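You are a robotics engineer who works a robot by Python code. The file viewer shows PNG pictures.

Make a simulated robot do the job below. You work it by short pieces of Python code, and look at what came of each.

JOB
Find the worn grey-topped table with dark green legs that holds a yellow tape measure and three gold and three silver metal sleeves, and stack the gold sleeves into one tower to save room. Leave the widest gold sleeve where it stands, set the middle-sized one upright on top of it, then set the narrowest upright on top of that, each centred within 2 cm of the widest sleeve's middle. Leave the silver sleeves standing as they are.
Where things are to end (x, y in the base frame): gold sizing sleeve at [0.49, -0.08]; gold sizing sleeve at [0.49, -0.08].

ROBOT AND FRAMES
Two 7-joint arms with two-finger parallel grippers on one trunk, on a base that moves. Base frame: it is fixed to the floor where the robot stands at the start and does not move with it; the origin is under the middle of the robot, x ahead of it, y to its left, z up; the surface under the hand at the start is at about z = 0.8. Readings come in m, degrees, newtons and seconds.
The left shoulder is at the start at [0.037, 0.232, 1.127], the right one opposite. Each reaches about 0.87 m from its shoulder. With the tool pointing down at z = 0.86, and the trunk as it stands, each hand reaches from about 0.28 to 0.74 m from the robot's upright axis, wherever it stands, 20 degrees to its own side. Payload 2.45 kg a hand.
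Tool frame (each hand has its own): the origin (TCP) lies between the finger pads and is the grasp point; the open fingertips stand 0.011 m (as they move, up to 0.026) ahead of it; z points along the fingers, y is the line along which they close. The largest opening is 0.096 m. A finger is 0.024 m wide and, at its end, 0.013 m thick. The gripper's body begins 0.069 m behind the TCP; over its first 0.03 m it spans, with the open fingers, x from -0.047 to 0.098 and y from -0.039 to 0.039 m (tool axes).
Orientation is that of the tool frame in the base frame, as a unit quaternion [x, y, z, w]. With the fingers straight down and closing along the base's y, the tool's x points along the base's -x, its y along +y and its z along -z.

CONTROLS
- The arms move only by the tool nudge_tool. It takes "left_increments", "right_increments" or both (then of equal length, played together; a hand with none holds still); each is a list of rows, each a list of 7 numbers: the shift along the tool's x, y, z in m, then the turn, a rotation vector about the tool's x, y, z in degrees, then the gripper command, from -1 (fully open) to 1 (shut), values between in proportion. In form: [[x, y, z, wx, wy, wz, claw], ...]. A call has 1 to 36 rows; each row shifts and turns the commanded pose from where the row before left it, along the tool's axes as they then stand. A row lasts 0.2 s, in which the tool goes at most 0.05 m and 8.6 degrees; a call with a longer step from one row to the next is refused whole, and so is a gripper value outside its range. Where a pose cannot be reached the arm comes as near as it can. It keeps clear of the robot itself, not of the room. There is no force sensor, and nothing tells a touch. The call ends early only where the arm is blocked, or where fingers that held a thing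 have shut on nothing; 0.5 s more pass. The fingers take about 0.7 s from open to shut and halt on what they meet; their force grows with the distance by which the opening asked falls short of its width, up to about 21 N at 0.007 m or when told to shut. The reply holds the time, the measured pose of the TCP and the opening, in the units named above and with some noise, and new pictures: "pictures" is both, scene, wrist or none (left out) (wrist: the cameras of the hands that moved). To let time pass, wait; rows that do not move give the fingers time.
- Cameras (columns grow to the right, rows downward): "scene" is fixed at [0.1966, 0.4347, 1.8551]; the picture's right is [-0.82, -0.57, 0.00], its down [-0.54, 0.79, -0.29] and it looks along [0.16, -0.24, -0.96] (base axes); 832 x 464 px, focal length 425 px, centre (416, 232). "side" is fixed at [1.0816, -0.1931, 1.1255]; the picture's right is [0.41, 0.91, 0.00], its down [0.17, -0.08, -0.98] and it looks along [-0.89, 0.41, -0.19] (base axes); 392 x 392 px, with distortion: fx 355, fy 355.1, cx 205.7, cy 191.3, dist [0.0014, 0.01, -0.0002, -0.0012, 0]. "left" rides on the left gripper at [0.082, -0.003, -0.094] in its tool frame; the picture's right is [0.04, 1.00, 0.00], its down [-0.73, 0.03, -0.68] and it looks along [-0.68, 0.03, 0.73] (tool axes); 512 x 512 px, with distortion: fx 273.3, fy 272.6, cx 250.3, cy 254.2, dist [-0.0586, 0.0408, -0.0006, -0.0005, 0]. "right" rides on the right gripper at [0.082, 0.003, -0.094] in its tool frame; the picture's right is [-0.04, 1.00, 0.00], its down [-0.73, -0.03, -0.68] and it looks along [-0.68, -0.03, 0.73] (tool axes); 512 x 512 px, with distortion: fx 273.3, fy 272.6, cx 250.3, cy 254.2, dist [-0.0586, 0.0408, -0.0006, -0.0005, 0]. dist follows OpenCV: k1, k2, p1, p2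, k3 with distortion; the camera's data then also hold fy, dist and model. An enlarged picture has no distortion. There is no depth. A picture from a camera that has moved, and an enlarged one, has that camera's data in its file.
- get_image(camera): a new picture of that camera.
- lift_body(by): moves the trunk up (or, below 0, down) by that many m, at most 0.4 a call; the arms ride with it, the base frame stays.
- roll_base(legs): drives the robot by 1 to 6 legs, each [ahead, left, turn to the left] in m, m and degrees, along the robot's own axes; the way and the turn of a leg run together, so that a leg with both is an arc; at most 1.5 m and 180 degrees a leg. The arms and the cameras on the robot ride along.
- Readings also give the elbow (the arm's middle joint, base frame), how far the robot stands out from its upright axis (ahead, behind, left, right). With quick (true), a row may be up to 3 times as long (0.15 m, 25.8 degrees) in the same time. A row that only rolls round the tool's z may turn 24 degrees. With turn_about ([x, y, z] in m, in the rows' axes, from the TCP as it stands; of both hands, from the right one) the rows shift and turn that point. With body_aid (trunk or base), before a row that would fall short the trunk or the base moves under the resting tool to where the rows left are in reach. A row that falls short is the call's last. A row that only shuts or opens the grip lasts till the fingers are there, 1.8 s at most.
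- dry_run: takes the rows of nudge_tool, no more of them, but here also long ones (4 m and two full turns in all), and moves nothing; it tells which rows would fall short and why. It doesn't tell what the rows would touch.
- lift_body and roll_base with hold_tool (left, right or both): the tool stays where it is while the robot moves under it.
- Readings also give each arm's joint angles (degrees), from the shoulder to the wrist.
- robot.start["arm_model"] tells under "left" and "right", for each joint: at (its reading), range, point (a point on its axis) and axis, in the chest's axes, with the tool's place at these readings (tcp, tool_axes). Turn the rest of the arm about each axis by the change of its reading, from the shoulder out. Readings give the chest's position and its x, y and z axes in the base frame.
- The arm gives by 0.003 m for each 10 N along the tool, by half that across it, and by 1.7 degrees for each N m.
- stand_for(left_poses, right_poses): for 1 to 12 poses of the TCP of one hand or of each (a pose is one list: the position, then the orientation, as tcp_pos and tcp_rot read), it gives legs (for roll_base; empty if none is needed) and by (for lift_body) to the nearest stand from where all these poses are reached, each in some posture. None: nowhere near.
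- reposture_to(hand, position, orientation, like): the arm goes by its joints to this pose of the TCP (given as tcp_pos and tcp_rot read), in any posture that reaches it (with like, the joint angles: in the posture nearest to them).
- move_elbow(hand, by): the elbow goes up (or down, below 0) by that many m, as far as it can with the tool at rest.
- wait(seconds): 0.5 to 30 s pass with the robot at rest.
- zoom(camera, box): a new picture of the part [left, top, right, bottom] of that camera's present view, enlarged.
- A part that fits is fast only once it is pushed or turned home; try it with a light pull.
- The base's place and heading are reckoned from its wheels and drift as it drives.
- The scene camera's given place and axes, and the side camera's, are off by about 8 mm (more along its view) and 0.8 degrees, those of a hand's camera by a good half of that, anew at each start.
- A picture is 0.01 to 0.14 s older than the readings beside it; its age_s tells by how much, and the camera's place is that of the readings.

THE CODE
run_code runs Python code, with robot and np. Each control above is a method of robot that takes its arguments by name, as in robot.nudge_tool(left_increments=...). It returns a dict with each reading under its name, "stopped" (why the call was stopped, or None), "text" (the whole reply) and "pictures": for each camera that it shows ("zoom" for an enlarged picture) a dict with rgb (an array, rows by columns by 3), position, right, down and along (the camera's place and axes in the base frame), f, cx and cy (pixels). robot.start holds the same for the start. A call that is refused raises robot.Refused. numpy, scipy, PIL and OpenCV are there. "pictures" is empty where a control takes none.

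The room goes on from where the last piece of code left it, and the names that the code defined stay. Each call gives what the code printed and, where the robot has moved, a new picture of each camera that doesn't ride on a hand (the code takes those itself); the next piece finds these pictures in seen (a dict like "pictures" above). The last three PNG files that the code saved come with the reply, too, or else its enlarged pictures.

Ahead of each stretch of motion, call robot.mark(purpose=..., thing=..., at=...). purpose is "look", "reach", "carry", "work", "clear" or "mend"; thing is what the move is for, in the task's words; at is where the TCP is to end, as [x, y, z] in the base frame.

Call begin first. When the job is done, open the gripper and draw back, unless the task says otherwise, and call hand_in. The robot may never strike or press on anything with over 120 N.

Request:
begin()

```text
The code runs in /workdir/runs/start0.
time_s: 0.0
left_tcp_pos: [0.4117, 0.4081, 1.0845]
left_tcp_rot: [0.0, 1.0, -0.001, 0.0]
left_width: 0.0962
left_joint angles: [-9.5, 121.4, 21.4, 106.9, 120.4, -85.6, 25.7]
left_elbow: [0.1111, 0.5199, 1.3032]
right_tcp_pos: [0.3136, -0.0057, 1.1507]
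right_tcp_rot: [0.0, 1.0, 0.001, -0.001]
right_width: 0.0959
right_joint angles: [116.8, 17.9, -70.6, 111.5, -59.8, 104.8, -78.6]
right_elbow: [0.3444, -0.3099, 1.2641]
trunk travel left (down, up): [-0.296, 0.271]
robot x, y, heading: [-0.0005, 0.0017, 0.2]
stands out: [0.462, 0.275, 0.602, 0.373]
chest position: [0.022, 0.0013, 1.1286]
chest axes: [[0.9966, -0.0002, -0.083], [0.0, 1.0, -0.0023], [0.083, 0.0023, 0.9966]]
at 0 s; pictures: scene, side
```

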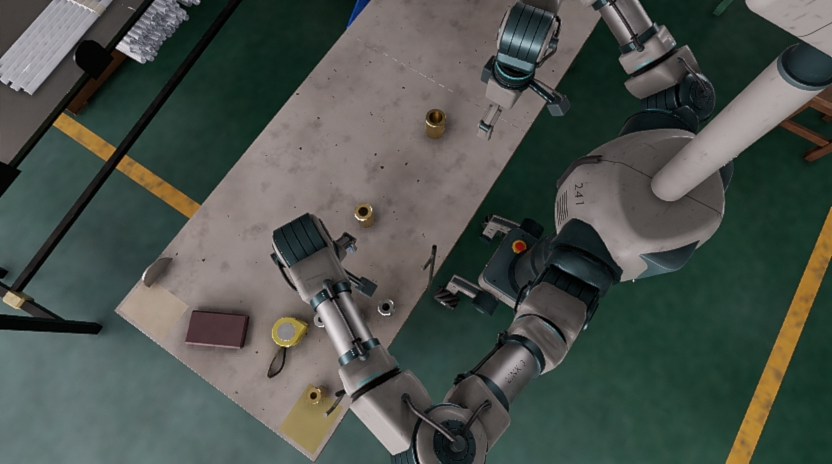

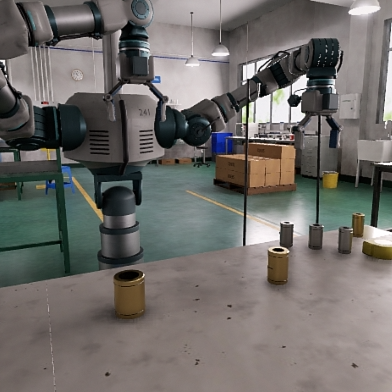

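```python
from PIL import Image
import cv2
S=robot.start
print(S.keys())
for k,v in S['pictures'].items():
    print(k,{a:(b if a!='rgb' else b.shape) for a,b in v.items()})
print(S['arm_model'])
def save(p,name):
    Image.fromarray(np.asarray(p['rgb']).astype(np.uint8)).save(name)
Z={}
for n,b in dict(a=[395,85,475,165],b=[325,175,405,255],c=[275,355,355,435]).items():
    r=robot.zoom(camera='scene',box=b); Z[n]=r['pictures']['zoom']; save(Z[n],n+'.png')
    print({a:(b if a!='rgb' else b.shape) for a,b in Z[n].items()})
```

```text
dict_keys(['stopped', 'text', 'time_s', 'left_tcp_pos', 'left_tcp_rot', 'left_width', 'left_joint angles', 'left_elbow', 'right_tcp_pos', 'right_tcp_rot', 'right_width', 'right_joint angles', 'right_elbow', 'trunk travel left (down, up)', 'robot x, y, heading', 'stands out', 'chest position', 'chest axes', 'pictures', 'arm_model'])
scene {'position': array([0.1966, 0.4347, 1.8551]), 'right': array([-0.8249, -0.5653,  0.    ]), 'down': array([-0.5417,  0.7904, -0.2861]), 'along': array([ 0.1617, -0.236 , -0.9582]), 'f': 424.6, 'cx': 416.0, 'cy': 232.0, 'age_s': 0.028, 'rgb': (464, 832, 3)}
right {'position': array([ 0.2312, -0.0028,  1.2444]), 'right': array([ 0.0412,  0.9991, -0.0012]), 'down': array([ 0.7347, -0.0295,  0.6777]), 'along': array([ 0.6772, -0.0287, -0.7353]), 'f': 273.3, 'cx': 250.3, 'cy': 254.2, 'fy': 272.6, 'dist': array([-0.0586,  0.0408, -0.0006, -0.0005,  0.    ]), 'model': 'radial', 'age_s': 0.049, 'rgb': (512, 512, 3)}
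left {'position': array([0.3291, 0.4073, 1.1795]), 'right': array([-0.0411,  0.9992, -0.0021]), 'down': array([0.7337, 0.0317, 0.6787]), 'along': array([ 0.6782,  0.0263, -0.7344]), 'f': 273.3, 'cx': 250.3, 'cy': 254.2, 'fy': 272.6, 'dist': array([-0.0586,  0.0408, -0.0006, -0.0005,  0.    ]), 'model': 'radial', 'age_s': 0.022, 'rgb': (512, 512, 3)}
side {'position': array([ 1.0816, -0.1931,  1.1255]), 'right': array([0.4136, 0.9104, 0.    ]), 'down': array([ 0.169 , -0.0768, -0.9826]), 'along': array([-0.8946,  0.4065, -0.1856]), 'f': 355.0, 'cx': 205.7, 'cy': 191.3, 'fy': 355.1, 'dist': array([ 0.0014,  0.01  , -0.0002, -0.0012,  0.    ]), 'model': 'radial', 'age_s': 0.043, 'rgb': (392, 392, 3)}
{'left': {'at': [-9.48, 121.45, 21.42, 106.94, 120.39, -85.62, 25.66], 'range': [[-66.0, 170.0], [-23.0, 147.0], [-147.0, 147.0], [2.0, 144.0], [-164.0, 164.0], [-115.0, 115.0], [-172.0, 172.0]], 'point': [[0.0159, 0.1588, 0.0014], [0.0159, 0.2298, 0.0015], [0.0245, 0.3175, 0.0548], [0.0742, 0.5164, 0.1837], [0.1767, 0.4959, 0.2001], [0.3711, 0.4031, 0.2], [0.3758, 0.4033, 0.1452]], 'axis': [[0.0002, -1.0, -0.0023], [0.9869, 0.0006, -0.1612], [-0.0839, -0.852, -0.5168], [0.2323, 0.4876, -0.8416], [-0.9025, 0.4307, 0.0004], [-0.4303, -0.9018, -0.0401], [-0.0858, -0.0034, 0.9963]], 'slides': [False, False, False, False, False, False, False], 'tcp': [0.3888, 0.4038, -0.0059], 'tool_axes': [[-0.9963, -0.0009, -0.0858], [-0.0012, 1.0, 0.0033], [0.0858, 0.0034, -0.9963]]}, 'right': {'at': [116.8, 17.87, -70.57, 111.49, -59.81, 104.75, -78.58], 'range': [[-66.0, 170.0], [-23.0, 147.0], [-147.0, 147.0], [2.0, 144.0], [-164.0, 164.0], [-115.0, 115.0], [-172.0, 172.0]], 'point': [[0.016, -0.164, 0.0006], [0.016, -0.235, 0.0005], [0.1033, -0.2666, 0.0449], [0.3103, -0.3133, 0.1616], [0.314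, -0.216, 0.2031], [0.2685, -0.012, 0.2552], [0.2731, -0.0118, 0.2004]], 'axis': [[0.0002, -1.0, -0.0023], [0.454, 0.0021, -0.891], [0.848, -0.3077, 0.4314], [-0.5191, -0.3185, 0.7932], [-0.2115, 0.947, 0.2419], [-0.9769, -0.1966, -0.0842], [0.0849, 0.0046, -0.9964]], 'slides': [False, False, False, False, False, False, False], 'tcp': [0.286, -0.0111, 0.0494], 'tool_axes': [[-0.9964, 0.0014, -0.0849], [0.001, 1.0, 0.0047], [0.0849, 0.0046, -0.9964]]}}
{'position': array([0.1966, 0.4347, 1.8551]), 'right': array([-0.8249, -0.5653,  0.    ]), 'down': array([-0.5417,  0.7904, -0.2861]), 'along': array([ 0.1617, -0.236 , -0.9582]), 'f': 2462.8, 'cx': 305.8, 'cy': 852.6, 'age_s': 0.028, 'rgb': (464, 832, 3)}
{'position': array([0.1966, 0.4347, 1.8551]), 'right': array([-0.8249, -0.5653,  0.    ]), 'down': array([-0.5417,  0.7904, -0.2861]), 'along': array([ 0.1617, -0.236 , -0.9582]), 'f': 2462.8, 'cx': 711.8, 'cy': 330.6, 'age_s': 0.028, 'rgb': (464, 832, 3)}
{'position': array([0.1966, 0.4347, 1.8551]), 'right': array([-0.8249, -0.5653,  0.    ]), 'down': array([-0.5417,  0.7904, -0.2861]), 'along': array([ 0.1617, -0.236 , -0.9582]), 'f': 2462.8, 'cx': 1001.8, 'cy': -713.4, 'age_s': 0.028, 'rgb': (464, 832, 3)}
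at 0 s; pictures: a.png, b.png, c.png
```

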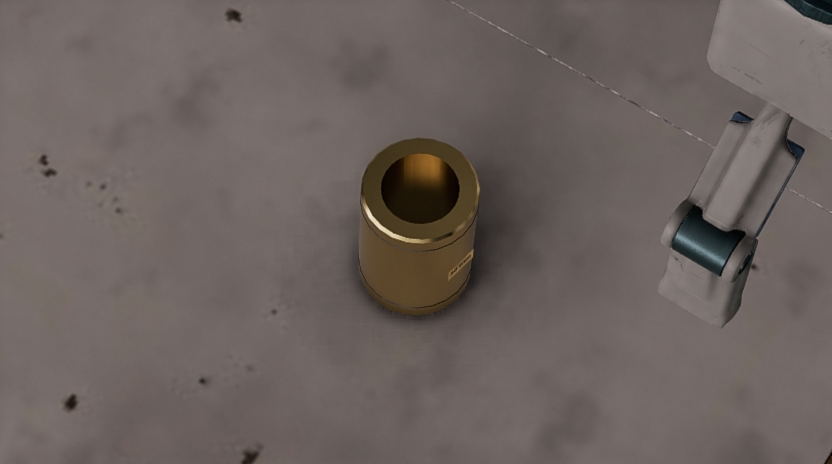

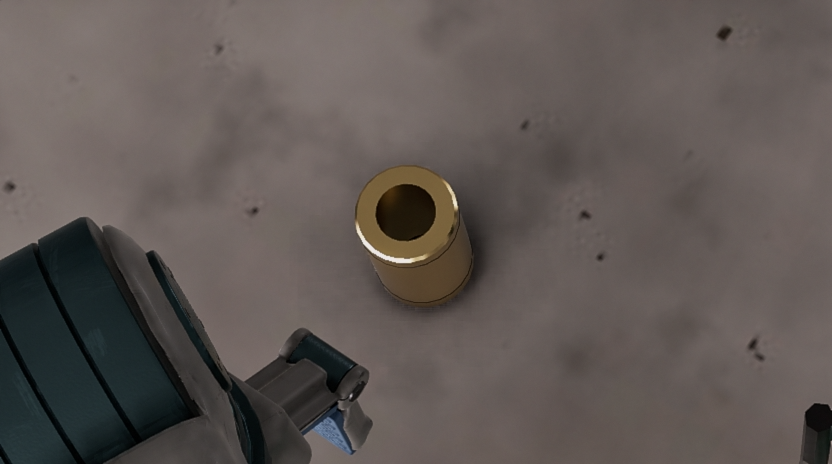

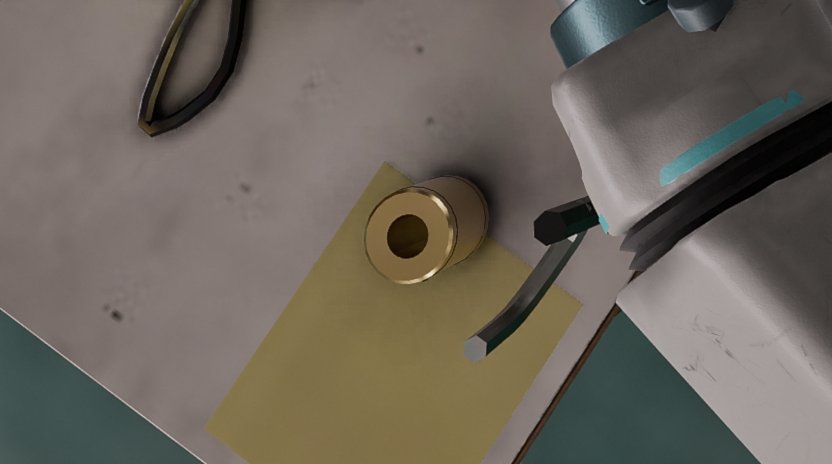

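```python
for n,b in dict(d=[225,60,392,300]).items():
    r=robot.zoom(camera='side',box=b); Z[n]=r['pictures']['zoom']; 
    Image.fromarray(Z[n]['rgb']).resize((1000,1000),Image.LANCZOS).save('d.png')
    print({a:(b if a!='rgb' else b.shape) for a,b in Z[n].items()})
Image.fromarray(S['pictures']['left']['rgb']).resize((1024,1024),Image.LANCZOS).save('l.png')
Image.fromarray(S['pictures']['right']['rgb']).resize((1024,1024),Image.LANCZOS).save('r.png')
```

```text
{'position': array([ 1.0816, -0.1931,  1.1255]), 'right': array([0.4136, 0.9104, 0.    ]), 'down': array([ 0.169 , -0.0768, -0.9826]), 'along': array([-0.8946,  0.4065, -0.1856]), 'f': 580.0, 'cx': 54.8, 'cy': 214.3, 'age_s': 0.043, 'rgb': (392, 392, 3)}
at 0 s; pictures: d.png, l.png, r.png
```

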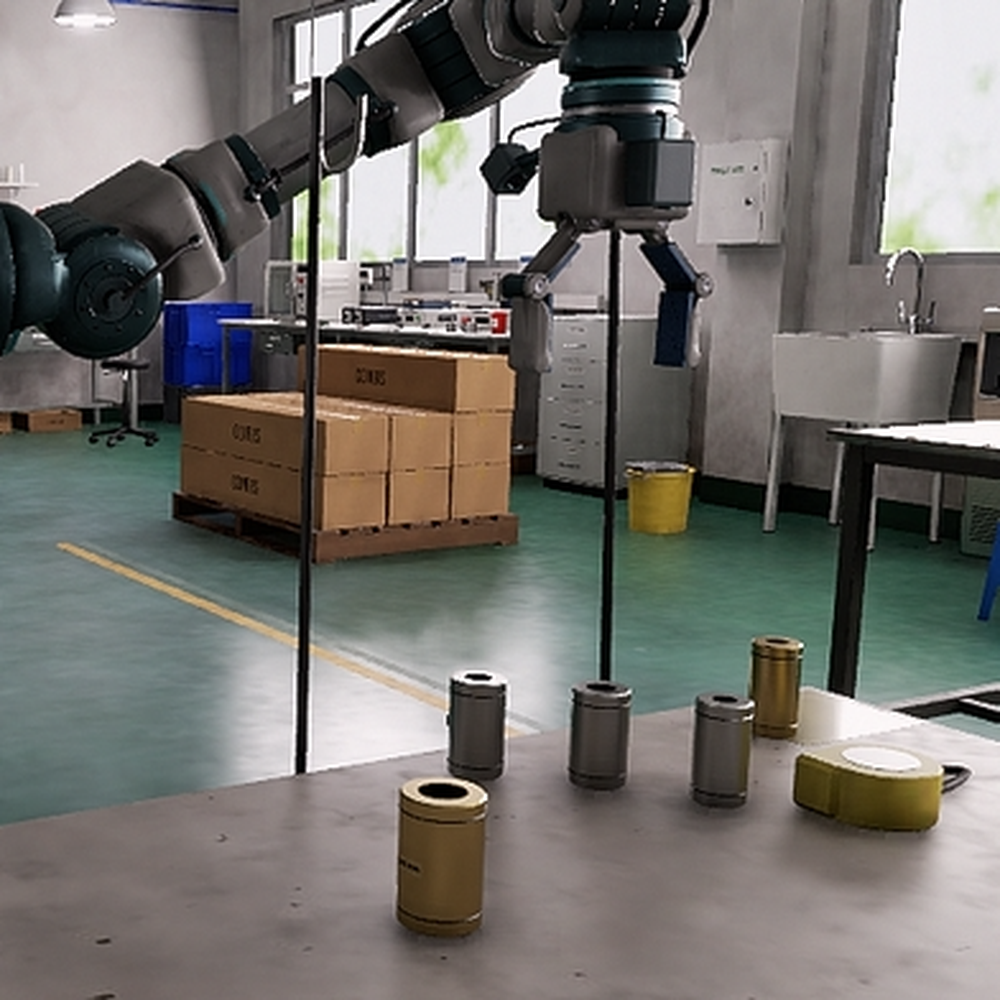

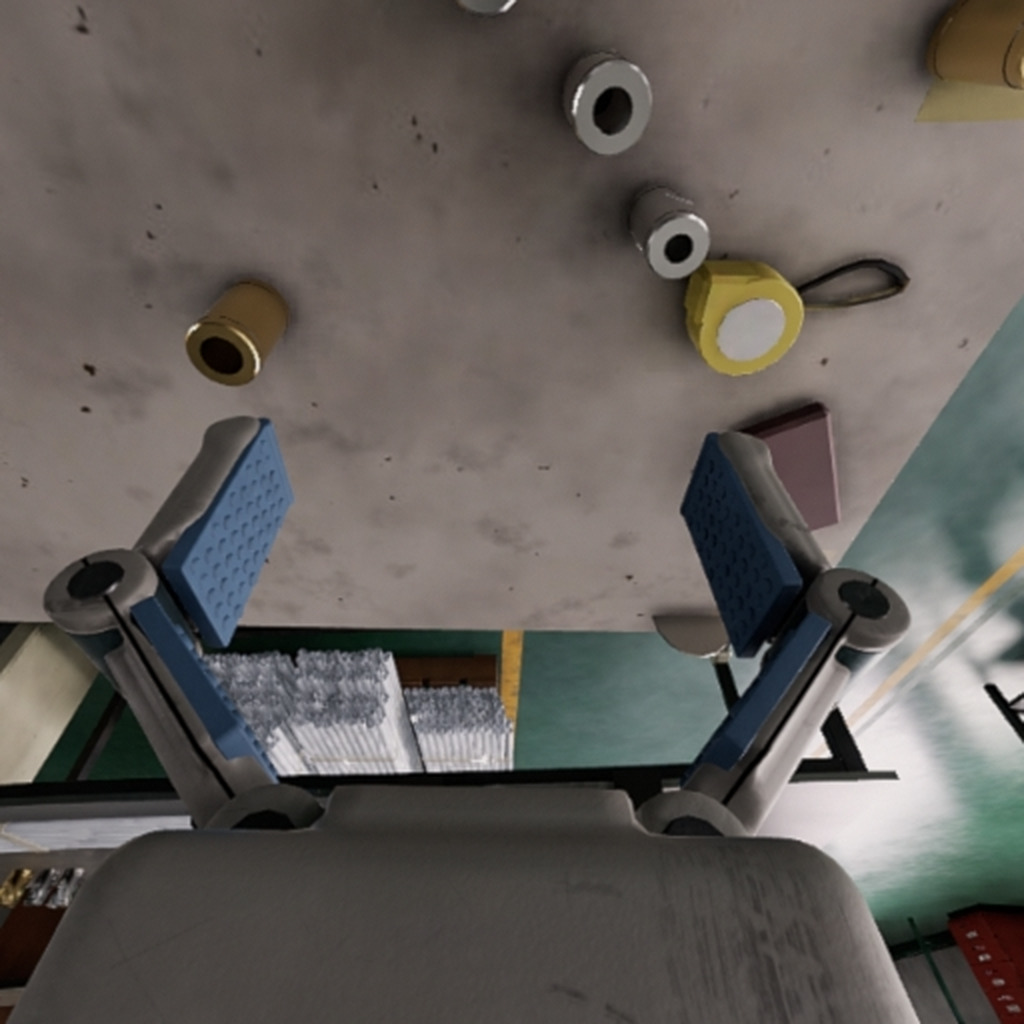

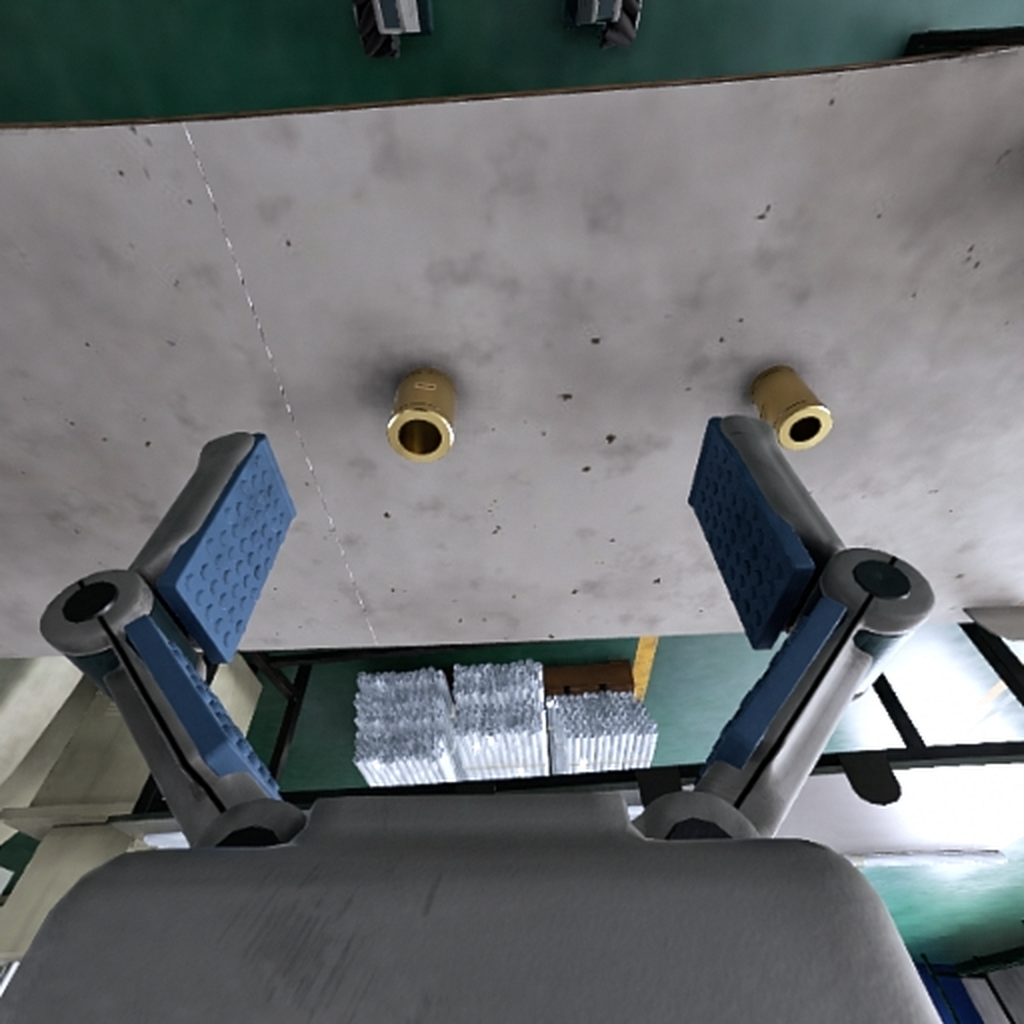

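```python
def zz(cam,box,name,scale=1):
    r=robot.zoom(camera=cam,box=box); p=r['pictures']['zoom']; Z[name]=p
    im=Image.fromarray(p['rgb'])
    if scale!=1: im=im.resize((int(im.width*scale),int(im.height*scale)),Image.LANCZOS)
    im.save(name+'.png'); print(name,p['rgb'].shape,p['f'],p['cx'],p['cy'])
    return p
zz('scene',[370,225,490,325],'e')
zz('side',[225,65,345,185],'f',2)
zz('side',[230,150,380,300],'g',2)
```

```text
e (464, 832, 3) 1970.2 351.0 32.5
f (392, 392, 3) 1158.4 -63.0 412.1
g (392, 392, 3) 927.4 -63.7 107.8
at 0 s; pictures: e.png, f.png, g.png
```

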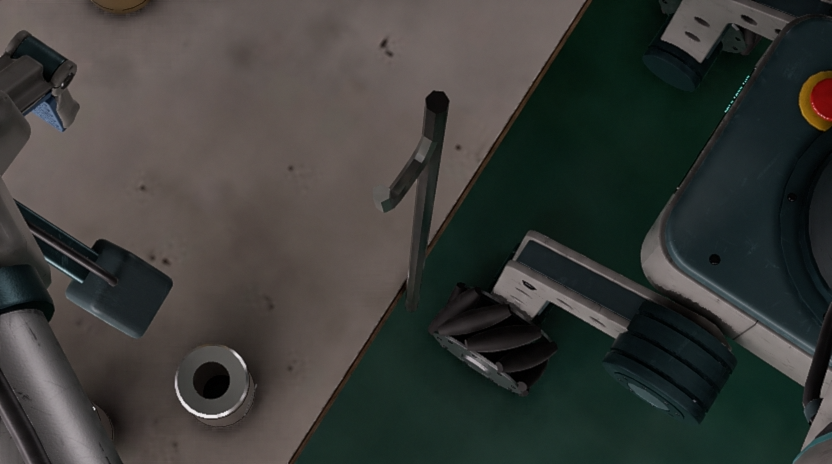

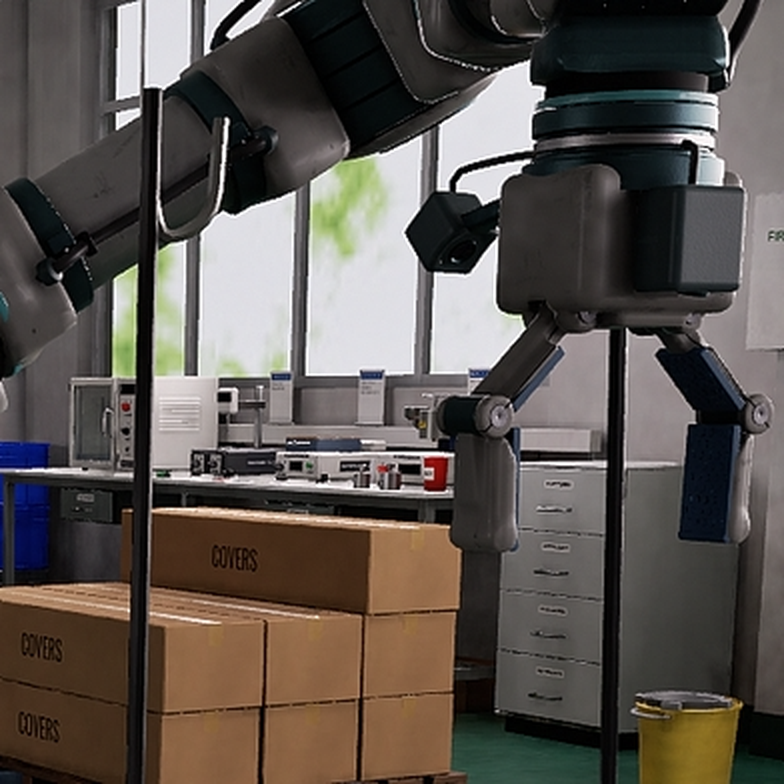

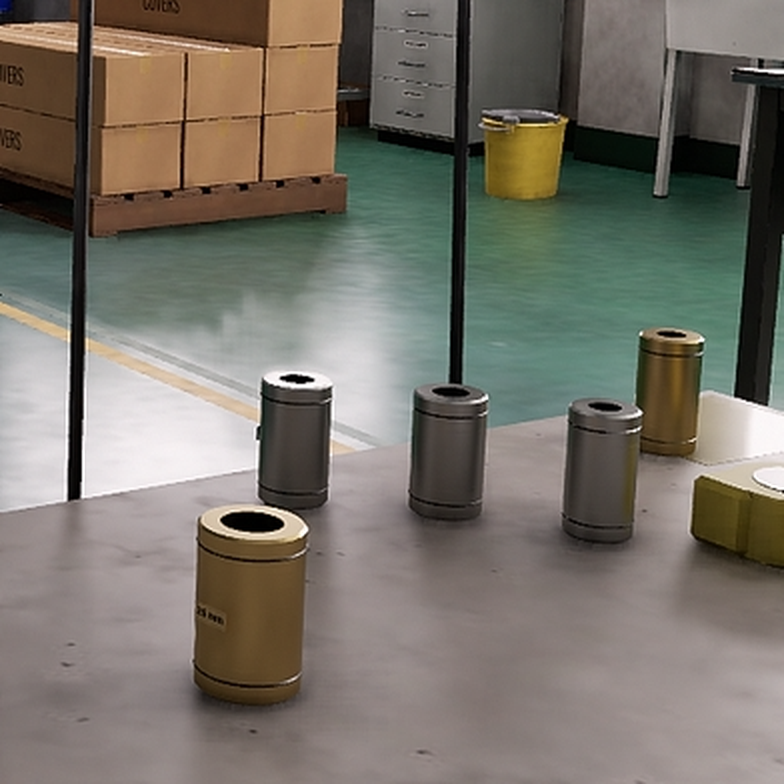

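```python
def ray(p,u,v):
    fx=p['f']; fy=p.get('fy',fx)
    if 'dist' in p and p['dist'] is not None:
        K=np.array([[fx,0,p['cx']],[0,fy,p['cy']],[0,0,1.]])
        x,y=cv2.undistortPoints(np.array([[[u,v]]],float),K,np.array(p['dist'],float))[0,0]
    else: x,y=(u-p['cx'])/fx,(v-p['cy'])/fy
    d=x*np.array(p['right'])+y*np.array(p['down'])+np.array(p['along'])
    return np.array(p['position'],float),d/np.linalg.norm(d)
def proj(p,X):
    X=np.atleast_2d(X)-np.array(p['position'])
    c=np.stack([X@np.array(p['right']),X@np.array(p['down']),X@np.array(p['along'])],1)
    x,y=c[:,0]/c[:,2],c[:,1]/c[:,2]
    if 'dist' in p and p['dist'] is not None:
        k1,k2,p1,p2,k3=p['dist']; r2=x*x+y*y; k=1+k1*r2+k2*r2**2+k3*r2**3
        x,y=x*k+2*p1*x*y+p2*(r2+2*x*x), y*k+p1*(r2+2*y*y)+2*p2*x*y
    return np.stack([p['f']*x+p['cx'],p.get('fy',p['f'])*y+p['cy']],1)
def onz(p,u,v,z):
    o,d=ray(p,u,v); return o+d*(z-o[2])/d[2]
def tri(*obs):
    A=np.zeros((3,3));b=np.zeros(3);R=[ray(*o) for o in obs]
    for o,d in R:
        M=np.eye(3)-np.outer(d,d);A+=M;b+=M@o
    X=np.linalg.solve(A,b)
    return X,[round(float(np.linalg.norm(np.cross(X-o,d))),4) for o,d in R]
np.set_printoptions(precision=4,suppress=True)
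P=S['pictures']
print('wide top',tri((Z['a'],420.5,188),(P['side'],128.5,275),(P['right'],210,217.5)))
print('mid top',tri((Z['b'],405.5,212),(Z['g'],126,260.5),(P['right'],402,214),(P['left'],110.5,177)))
print('nar top',tri((Z['c'],407.5,236),(Z['g'],335.5,166.5)))
print('rod1 top',tri((Z['e'],437,101),(Z['f'],76,45)))
print('hook1 top',tri((Z['e'],385,199),(Z['f'],111,59)))
print('silver1',tri((Z['e'],211,380),(Z['g'],148,189)))
print('silver2',tri((P['left'],306,55),(Z['g'],225.5,195.5)))
print('silver3',tri((P['left'],339,124),(Z['g'],302,203)))
for z in (1.1,1.2,1.25): print('rod2',onz(Z['c'],549,229,z),onz(Z['c'],476,349,z))
zz('side',[100,255,165,325],'h',2)
zz('side',[250,235,305,290],'i',2)
zz('side',[330,200,385,255],'j',2)
```

```text
wide top (array([ 0.4953, -0.0834,  0.8707]), [0.0117, 0.009, 0.005])
mid top (array([0.4974, 0.234 , 0.8685]), [0.012, 0.005, 0.005, 0.0056])
nar top (array([0.3419, 0.6292, 0.8659]), [0.0063, 0.0063])
rod1 top (array([0.2668, 0.2909, 1.24  ]), [0.0049, 0.0049])
hook1 top (array([0.2638, 0.3253, 1.231 ]), [0.005, 0.005])
silver1 (array([0.3233, 0.3848, 0.8645]), [0.0069, 0.0069])
silver2 (array([0.3614, 0.4624, 0.8579]), [0.0006, 0.0006])
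silver3 (array([0.4211, 0.5086, 0.8607]), [0.0008, 0.0008])
rod2 [0.2716 0.5552 1.1   ] [0.2693 0.5922 1.1   ]
rod2 [0.2617 0.5392 1.2   ] [0.2597 0.5714 1.2   ]
rod2 [0.2567 0.5313 1.25  ] [0.2549 0.5609 1.25  ]
h (392, 392, 3) 1990.4 605.4 -357.0
i (392, 392, 3) 2524.7 -315.1 -310.6
j (392, 392, 3) 2528.6 -886.4 -62.1
at 0 s; pictures: h.png, i.png, j.png
```

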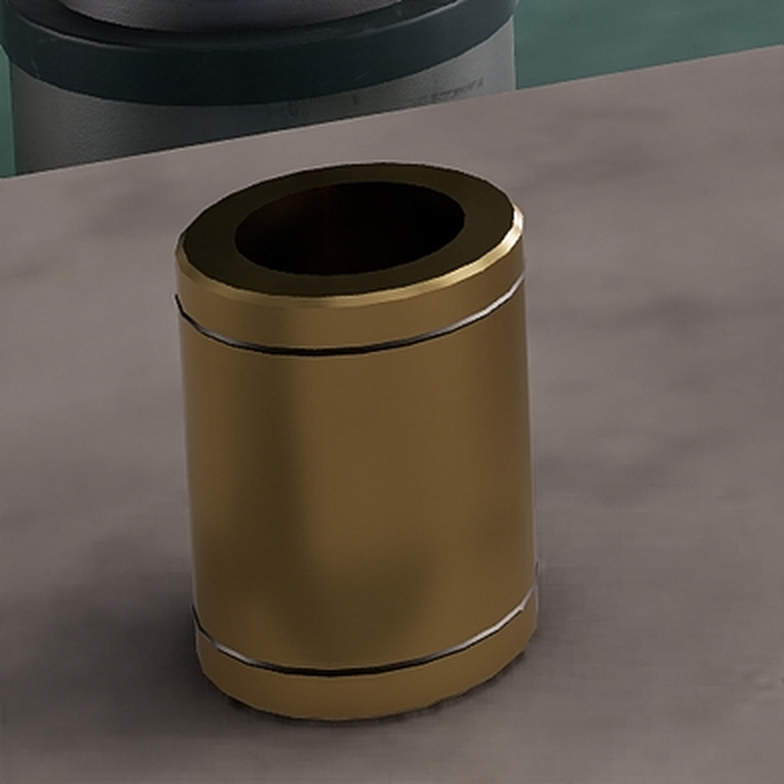

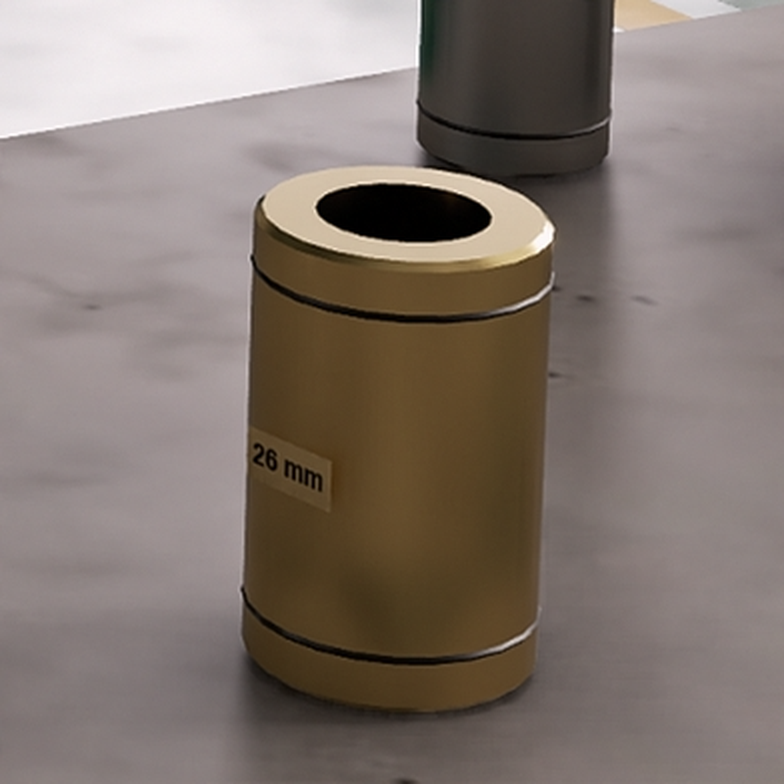

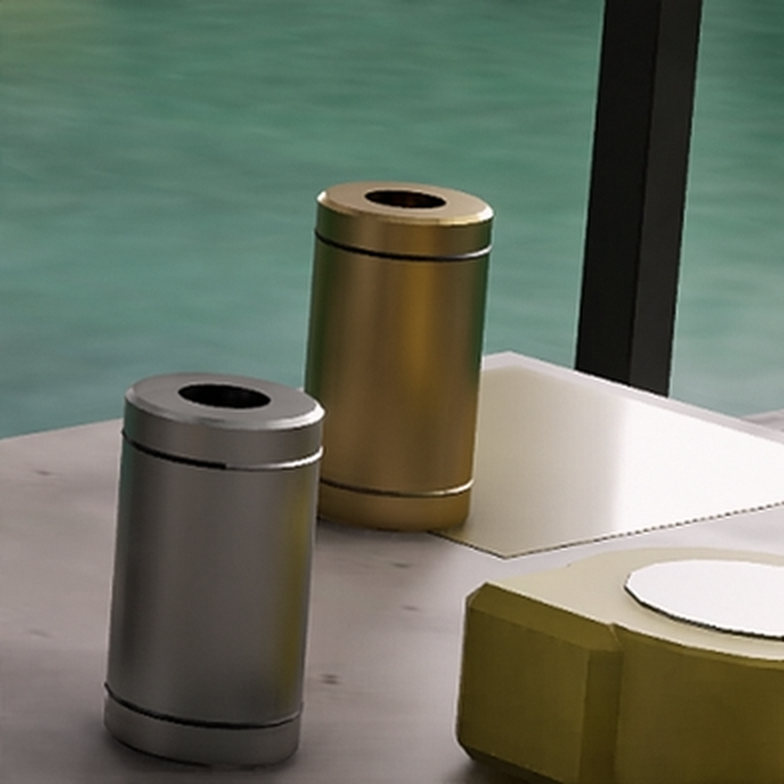

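```python
from scipy.spatial.transform import Rotation as Rot, Slerp
for n,(u,v,z) in dict(cornerNL=(315,460,.8),cornerFL=(116,310,.8),edge1=(598,22,.8),edge2=(430,287,.8),wheelL=(447,297,.08),wheelR=(488,230,.08),thing=(155,272,.82),tape=(289,330,.83),box=(217,329,.82)).items():
    print(n,onz(P['scene'],u,v,z))
def rows_to(p0,R0,p1,R1,claw,n):
    out=[];sl=Slerp([0,1],Rot.concatenate([R0,R1]));pp,Rp=np.array(p0),R0
    for i in range(1,n+1):
        t=i/n;p=np.array(p0)*(1-t)+np.array(p1)*t;R=sl(t)
        out.append([*Rp.inv().apply(p-pp),*(Rp.inv()*R).as_rotvec(degrees=True),claw]);pp,Rp=p,R
    return [[float(x) for x in r] for r in out]
DOWN=Rot.from_quat([0,1,0,0])
r=robot.dry_run(right_increments=rows_to(S['right_tcp_pos'],Rot.from_quat(S['right_tcp_rot']),[0.497,0.234,0.85],Rot.from_euler('z',40,degrees=True)*DOWN,-1,14))
print(r)
r=robot.dry_run(left_increments=rows_to(S['left_tcp_pos'],Rot.from_quat(S['left_tcp_rot']),[0.342,0.629,0.85],DOWN,-1,14))
print(r)
print(robot.stand_for(right_poses=[[0.497,0.234,0.85,0,1,0,0],[0.49,-0.08,0.92,0,1,0,0]],left_poses=[[0.342,0.629,0.85,0,1,0,0],[0.49,-0.08,0.99,0,1,0,0]]))
print([m for m in dir(robot) if not m.startswith('_')])
zz('scene',[230,180,560,464],'k',1.5)
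zz('scene',[420,0,832,330],'m',1.5)
zz('side',[0,0,392,392],'n',2)
```

```text
cornerNL [0.2602 0.7411 0.8   ]
cornerFL [0.8699 0.7568 0.8   ]
edge1 [ 0.2948 -0.6883  0.8   ]
edge2 [0.2648 0.2733 0.8   ]
wheelL [0.2295 0.1579 0.08  ]
wheelR [ 0.2418 -0.1879  0.08  ]
thing [0.8457 0.6301 0.82  ]
tape [0.4802 0.5503 0.83  ]
box [0.6259 0.6466 0.82  ]
{'stopped': None, 'text': 'right hand would fall short: row 14 (row 14: joint 2 at its end (1 is at the shoulder); short by 0.029 m and 3.0 degrees; no clear posture reaches the last pose from here; it does with the base 0.1 m ahead and 0.0 to the left; it does with the tool turned by [10.0, -11.0, 0.0] degrees about the base axes; with body_aid the robot looks for a place from which the rows are in reach)', 'right hand would fall short': 'row 14 (row 14: joint 2 at its end (1 is at the shoulder); short by 0.029 m and 3.0 degrees; no clear posture reaches the last pose from here; it does with the base 0.1 m ahead and 0.0 to the left; it does with the tool turned by [10.0, -11.0, 0.0] degrees about the base axes; with body_aid the robot looks for a place from which the rows are in reach)', 'pictures': {}}
{'stopped': None, 'text': 'every row is in reach', 'every row is in reach': '', 'pictures': {}}
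{'stopped': None, 'text': 'legs: [[0.15, 0.075, 0.0]]\nby: 0.1', 'legs': [[0.15, 0.075, 0.0]], 'by': 0.1, 'pictures': {}}
['Refused', 'start']
k (464, 832, 3) 693.7 450.3 85.0
m (464, 832, 3) 597.0 247.1 326.2
n (392, 392, 3) 355.6 205.1 191.2
at 0 s; pictures: scene, side, k.png, m.png, n.png
```

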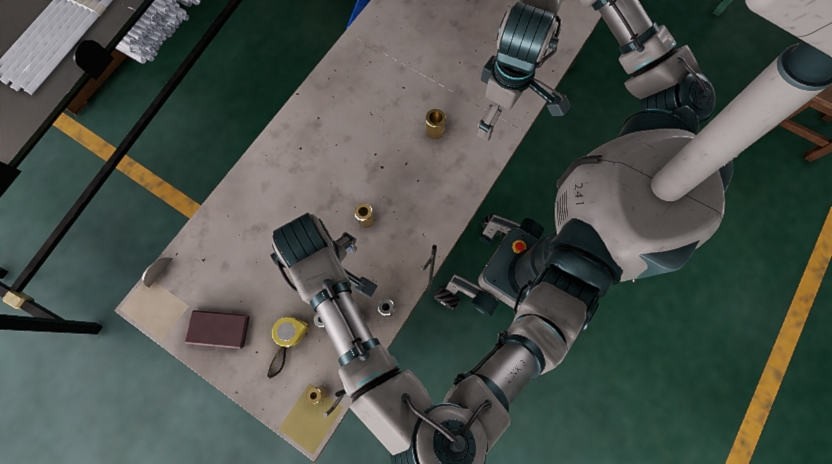

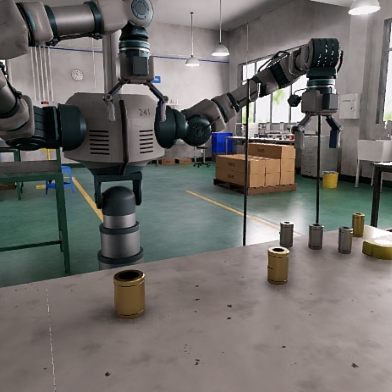

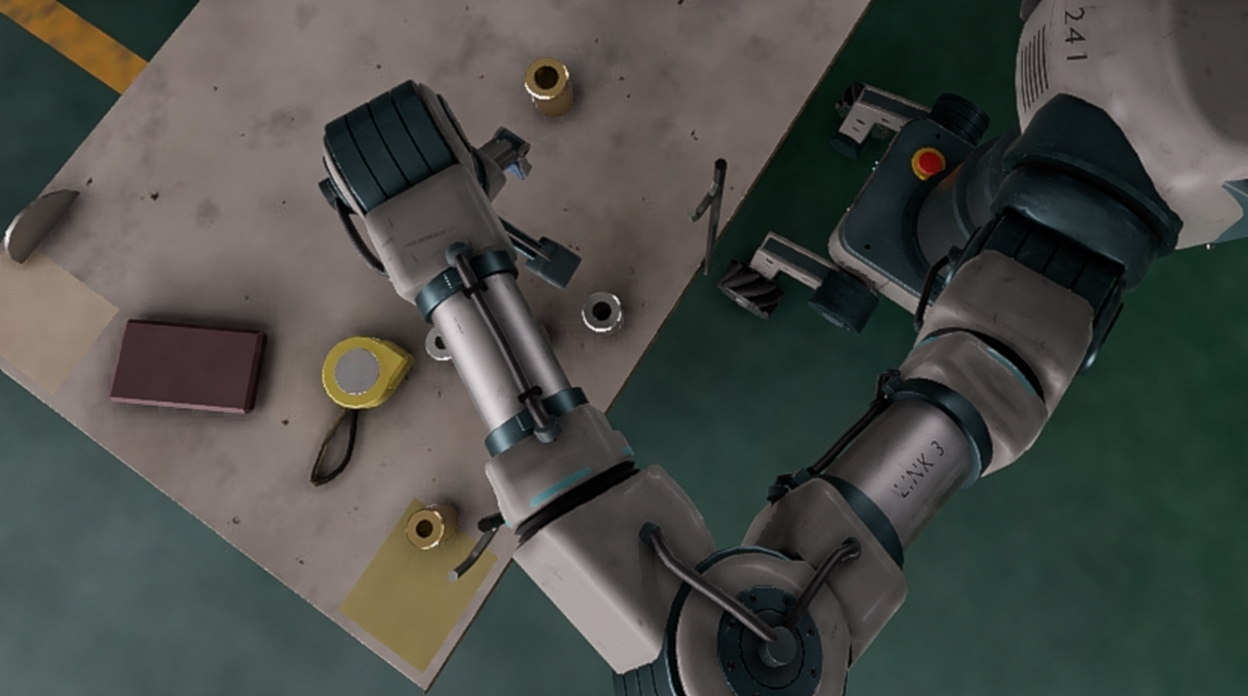

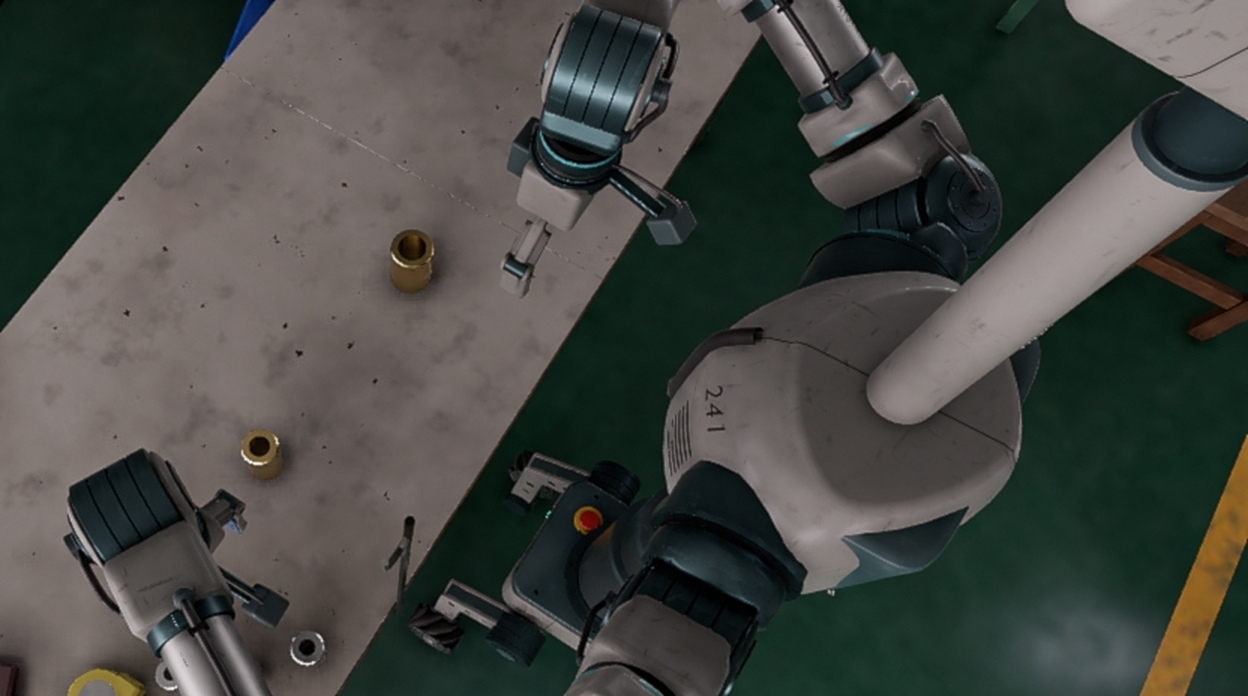

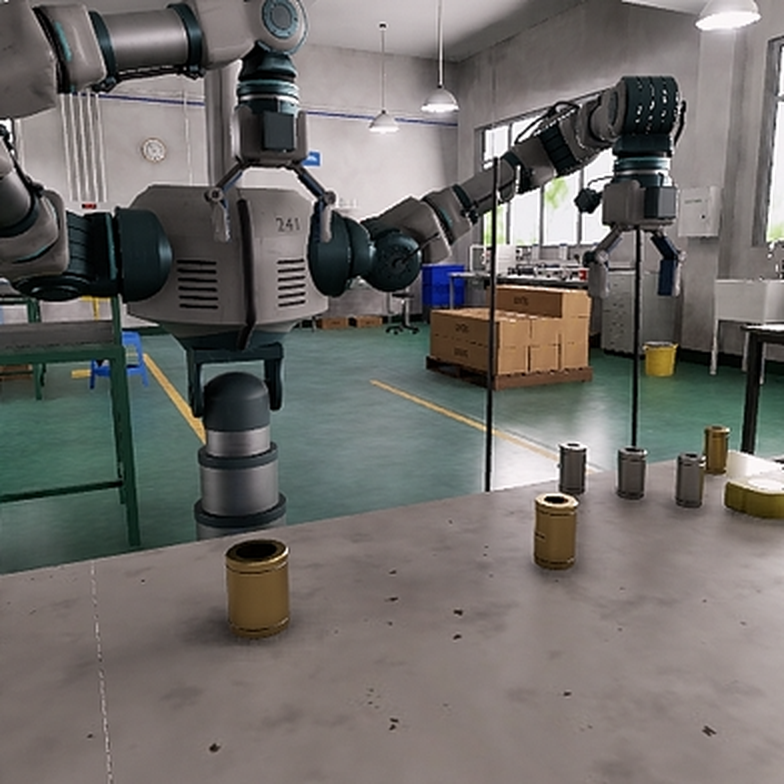

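```python
AM=S['arm_model']
def fk(side,q,cp,cA):
    m=AM[side];pts=np.array(m['point']);ax=np.array(m['axis']);ax/=np.linalg.norm(ax,axis=1)[:,None]
    dq=np.radians(np.array(q)-np.array(m['at']))
    R=np.array(cA).T.copy();t=np.array(cp,float).copy();Ps=[];As=[];Ts=[]
    for i in range(7):
        Ps.append(R@pts[i]+t);As.append(R@ax[i])
        Ri=Rot.from_rotvec(ax[i]*dq[i]).as_matrix()
        t=t+R@(pts[i]-Ri@pts[i]);R=R@Ri;Ts.append((R,t))
    return R@np.array(m['tcp'])+t,R@np.array(m['tool_axes']).T,np.array(Ps),np.array(As)
cp0=np.array(S['chest position']);cA0=np.array(S['chest axes'])
for s in('left','right'):
    p,R,Ps,As=fk(s,S[s+'_joint angles'],cp0,cA0);print(p,Rot.from_matrix(R).as_quat(),'\n',Ps)
def ikstep(side,q,pt,Rt,cp,cA,it=30):
    q=np.array(q,float);rg=np.array(AM[side]['range'])
    for k in range(it):
        p,R,Ps,As=fk(side,q,cp,cA)
        e=np.r_[pt-p,0.3*Rot.from_matrix(Rt.as_matrix()@R.T).as_rotvec()]
        if np.linalg.norm(e)<2e-4:break
        J=np.vstack([np.cross(As,p-Ps).T,0.3*As.T])
        d=np.degrees(J.T@np.linalg.solve(J@J.T+1e-4*np.eye(6),e))
        hit=((q+d<rg[:,0])|(q+d>rg[:,1]))
        if hit.any():
            J[:,hit]=0;d=np.degrees(J.T@np.linalg.solve(J@J.T+1e-4*np.eye(6),e))
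        q=np.clip(q+np.clip(d,-8,8),rg[:,0],rg[:,1])
    return q,np.linalg.norm(e)
def seg(a,b,n=25):return np.linspace(np.array(a,float),np.array(b,float),n)
ROD1=np.vstack([seg([.265,.291,.8],[.265,.291,1.24],45),seg([.263,.325,1.18],[.263,.325,1.235],6)])
ROD2=np.vstack([seg([.258,.533,.8],[.258,.533,1.24],45),seg([.256,.567,1.18],[.256,.567,1.235],6)])
def balls(side,q,cp,cA):
    p,R,Ps,As=fk(side,q,cp,cA)
    sh,el,wr=Ps[1],Ps[3],Ps[5]
    u=(Ps[2]-sh);u/=np.linalg.norm(u);f=(Ps[4]-wr);f/=np.linalg.norm(f)
    B={'up':(seg(sh,sh+u*.3),.055),'el':(el[None],.075),'fore':(seg(wr,wr+f*.3),.05),'wr':(seg(wr,p-R[:,2]*.1),.055),
       'cam':((p+R@[.082,0,-.1])[None],.035),'fing':(np.vstack([seg(p+R@[0,s*.055,-.04],p+R@[0,s*.055,.01],4) for s in(1,-1)]),.018)}
    return B
def clear(side,q,cp,cA):
    B=balls(side,q,cp,cA);best=(9,'')
    for rn,RD in(('r1',ROD1),('r2',ROD2)):
        for k,(pts,r) in B.items():
            d=np.linalg.norm(pts[:,None]-RD[None],axis=2).min()-r-.004
            if d<best[0]:best=(round(float(d),3),k+'-'+rn)
    return best
def ori(yaw,tilt):
    # fingers lean toward heading 'yaw' by 'tilt'; camera on the rear side
    return Rot.from_euler('z',yaw,degrees=True)*Rot.from_euler('y',-tilt,degrees=True)*DOWN
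print(ori(0,20).as_matrix())
def sim(side,q,way,cp,cA,n=8,verbose=True):
    p,R,_,_=fk(side,q,cp,cA);R=Rot.from_matrix(R)
    for (p1,R1) in way:
        sl=Slerp([0,1],Rot.concatenate([R,R1]));cl=[];er=0
        for t in np.linspace(0,1,n+1)[1:]:
            q,e=ikstep(side,q,p*(1-t)+np.array(p1)*t,sl(t),cp,cA);cl.append(clear(side,q,cp,cA));er=max(er,e)
        if verbose:print('  ',np.round(p1,3),np.round(q),'el',np.round(fk(side,q,cp,cA)[2][3],2),min(cl),'err %.3f'%er)
        p,R=np.array(p1),R1
    return q
for dy,dz in[(0,.25),(.15,.25),(.3,.2)]:
    cp=cp0+[0,dy,dz];print(dy,dz)
    for yaw,tilt in[(-30,0),(-80,25)]:
        print(' ',yaw,tilt)
        sim('left',S['left_joint angles'],[([.38,.64,1.1],ori(yaw,tilt)),([.342,.629,.93],ori(yaw,tilt)),([.342,.629,.845],ori(yaw,tilt)),([.42,.6,1.15],ori(yaw,tilt)),([.48,.2,1.15],ori(-45,tilt)),([.49,-.08,1.05],ori(-45,tilt)),([.49,-.08,.985],ori(-45,tilt))],cp,cA0)
```

```text
[0.4091 0.4052 1.0893] [-0.0013  1.     -0.0001  0.0014] 
 [[0.038  0.1601 1.1283]
 [0.038  0.2311 1.1282]
 [0.051  0.319  1.1804]
 [0.1112 0.5183 1.3041]
 [0.2147 0.4979 1.3119]
 [0.4085 0.4052 1.2959]
 [0.4087 0.4052 1.2409]]
[ 0.3112 -0.0101  1.154 ] [0.0008 1.     0.0005 0.0009] 
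 [[ 0.038  -0.1627  1.1282]
 [ 0.038  -0.2337  1.1283]
 [ 0.1287 -0.2653  1.1654]
 [ 0.3446 -0.3119  1.2646]
 [ 0.3518 -0.2145  1.3054]
 [ 0.3109 -0.0103  1.3605]
 [ 0.3109 -0.0103  1.3056]]
[[-0.9397  0.      0.342 ]
 [ 0.      1.      0.    ]
 [-0.342   0.     -0.9397]]
0 0.25
  -30 0
   [0.38 0.64 1.1 ] [  7.  83.  -6.  82.  83. -86. -37.] el [0.07 0.57 1.33] (0.037, 'cam-r2') err 0.000
   [0.342 0.629 0.93 ] [ -1.  70. -12.  77.  74. -70. -39.] el [0.06 0.55 1.26] (-0.006, 'fore-r2') err 0.000
   [0.342 0.629 0.845] [  9.  59. -18.  62.  67. -65. -47.] el [0.08 0.52 1.2 ] (-0.005, 'fore-r2') err 0.000
   [0.42 0.6  1.15] [  31.   74.  -14.   84.   74. -102.  -32.] el [0.11 0.56 1.3 ] (-0.018, 'fore-r2') err 0.000
   [0.48 0.2  1.15] [  61.   38.  -49.  107.   69. -114.   10.] el [0.29 0.42 1.24] (-0.024, 'fore-r2') err 0.000
   [ 0.49 -0.08  1.05] [  63.   -2.  -66.   75.   52. -102.   20.] el [0.34 0.19 1.21] (-0.053, 'up-r1') err 0.000
   [ 0.49  -0.08   0.985] [ 59.  -2. -69.  69.  49. -95.  17.] el [0.32 0.19 1.19] (0.008, 'up-r1') err 0.000
  -80 25
   [0.38 0.64 1.1 ] [  20.   70.    1.   61.   89. -102. -104.] el [0.1  0.55 1.27] (0.044, 'fore-r2') err 0.000
   [0.342 0.629 0.93 ] [  11.   59.   -0.   51.   84.  -87. -117.] el [0.09 0.53 1.21] (0.034, 'fore-r2') err 0.000
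   [0.342 0.629 0.845] [  31.   49.  -10.   19.   76.  -81. -136.] el [0.17 0.49 1.19] (0.011, 'fore-r2') err 0.000
   [0.42 0.6  1.15] [  32.   68.   -3.   66.   87. -107.  -94.] el [0.12 0.55 1.28] (0.014, 'fore-r2') err 0.000
   [0.48 0.2  1.15] [  39.   40.  -25.  120.   60. -100.    2.] el [0.22 0.44 1.17] (-0.022, 'fore-r2') err 0.000
   [ 0.49 -0.08  1.05] [ 44.   5. -53.  97.  30. -91.  15.] el [0.27 0.24 1.13] (-0.076, 'el-r1') err 0.000
   [ 0.49  -0.08   0.985] [ 40.   6. -56.  91.  27. -82.  13.] el [0.25 0.24 1.11] (-0.027, 'el-r1') err 0.000
0.15 0.25
  -30 0
   [0.38 0.64 1.1 ] [-22. 100.   7. 109.  93. -68.  -9.] el [0.09 0.72 1.42] (0.064, 'cam-r2') err 0.000
   [0.342 0.629 0.93 ] [-65. 112.  15. 103.  85. -35.   2.] el [0.18 0.7  1.4 ] (0.044, 'fore-r2') err 0.000
   [0.342 0.629 0.845] [-65. 131.  -2.  95. 100. -13.   2.] el [0.26 0.64 1.43] (0.044, 'fore-r2') err 0.082
   [0.42 0.6  1.15] [-25. 130.  -1. 107. 120. -49. -14.] el [0.17 0.64 1.55] (0.049, 'fore-r2') err 0.053
   [0.48 0.2  1.15] [-66. 147.  65. 110. 100. -65.  27.] el [0.33 0.54 1.47] (0.067, 'cam-r2') err 0.063
   [ 0.49 -0.08  1.05] [-66. 147.  58. 116.  97. -38.  32.] el [0.33 0.55 1.46] (0.066, 'cam-r1') err 0.318
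   [ 0.49  -0.08   0.985] [-66. 147.  52. 116.  93. -34.  32.] el [0.33 0.55 1.46] (0.072, 'cam-r1') err 0.342
  -80 25
   [0.38 0.64 1.1 ] [ -4.  68.  15.  97.  93. -93. -77.] el [0.05 0.7  1.25] (0.065, 'fing-r2') err 0.000
   [0.342 0.629 0.93 ] [-10.  55.   7.  89.  81. -79. -89.] el [0.02 0.67 1.18] (0.066, 'fing-r2') err 0.000
   [0.342 0.629 0.845] [ -2.  48.  -1.  75.  77. -74. -98.] el [0.04 0.64 1.15] (0.066, 'fing-r2') err 0.000
   [0.42 0.6  1.15] [  18.   66.    2.   98.   92. -100.  -67.] el [0.1  0.69 1.25] (0.066, 'fing-r2') err 0.000
   [0.48 0.2  1.15] [  48.   20.  -41.  116.   47. -104.   15.] el [0.28 0.48 1.15] (-0.071, 'el-r2') err 0.000
   [ 0.49 -0.08  1.05] [ 53. -16. -60.  70.  26. -83.  21.] el [0.29 0.26 1.17] (-0.052, 'el-r1') err 0.000
   [ 0.49  -0.08   0.985] [ 49. -16. -63.  63.  24. -74.  19.] el [0.27 0.26 1.16] (-0.046, 'el-r1') err 0.000
0.3 0.2
  -30 0
   [0.38 0.64 1.1 ] [-32. 120.  20. 125. 100. -61.  17.] el [0.17 0.82 1.46] (0.085, 'wr-r2') err 0.000
   [0.342 0.629 0.93 ] [-62. 126.  20. 122.  71. -40.  39.] el [0.24 0.8  1.38] (0.052, 'fing-r2') err 0.000
   [0.342 0.629 0.845] [-66. 147.   4. 117.  56. -17.  65.] el [0.32 0.72 1.4 ] (0.051, 'fing-r2') err 0.064
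   [0.42 0.6  1.15] [-27. 141.  16. 119. 122. -51.   9.] el [0.21 0.74 1.55] (0.058, 'fing-r2') err 0.003
   [0.48 0.2  1.15] [-66. 147.  75. 115. 101. -63.  34.] el [0.33 0.69 1.42] (0.067, 'cam-r2') err 0.170
   [ 0.49 -0.08  1.05] [-66. 147.  65. 117.  97. -36.  33.] el [0.33 0.7  1.42] (0.094, 'cam-r1') err 0.429
   [ 0.49  -0.08   0.985] [-66. 147.  60. 117.  94. -33.  33.] el [0.33 0.7  1.41] (0.094, 'cam-r1') err 0.448
  -80 25
   [0.38 0.64 1.1 ] [-26.  98.  19. 120. 111. -60. -54.] el [0.09 0.87 1.36] (0.085, 'fing-r2') err 0.000
   [0.342 0.629 0.93 ] [-61. 110.  18. 116. 105. -25. -59.] el [0.16 0.85 1.35] (0.066, 'fing-r2') err 0.000
   [0.342 0.629 0.845] [ -66.  127.    5.  111.  164.   -6. -111.] el [0.25 0.8  1.37] (0.066, 'fing-r2') err 0.040
   [0.42 0.6  1.15] [-21. 140.  -2. 117. 164. -36. -87.] el [0.18 0.75 1.55] (0.067, 'fing-r2') err 0.046
   [0.48 0.2  1.15] [-53. 145.  41. 119. 164.  -4. -42.] el [0.3  0.71 1.46] (0.092, 'fing-r2') err 0.209
   [ 0.49 -0.08  1.05] [-66. 145.  60. 122. 164.  19. -72.] el [0.32 0.71 1.41] (0.073, 'fore-r2') err 0.528
   [ 0.49  -0.08   0.985] [-66. 145.  65. 122. 164.  34. -93.] el [0.32 0.71 1.41] (0.099, 'fore-r2') err 0.657
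at 0 s; pictures: none, as the robot has not moved
```

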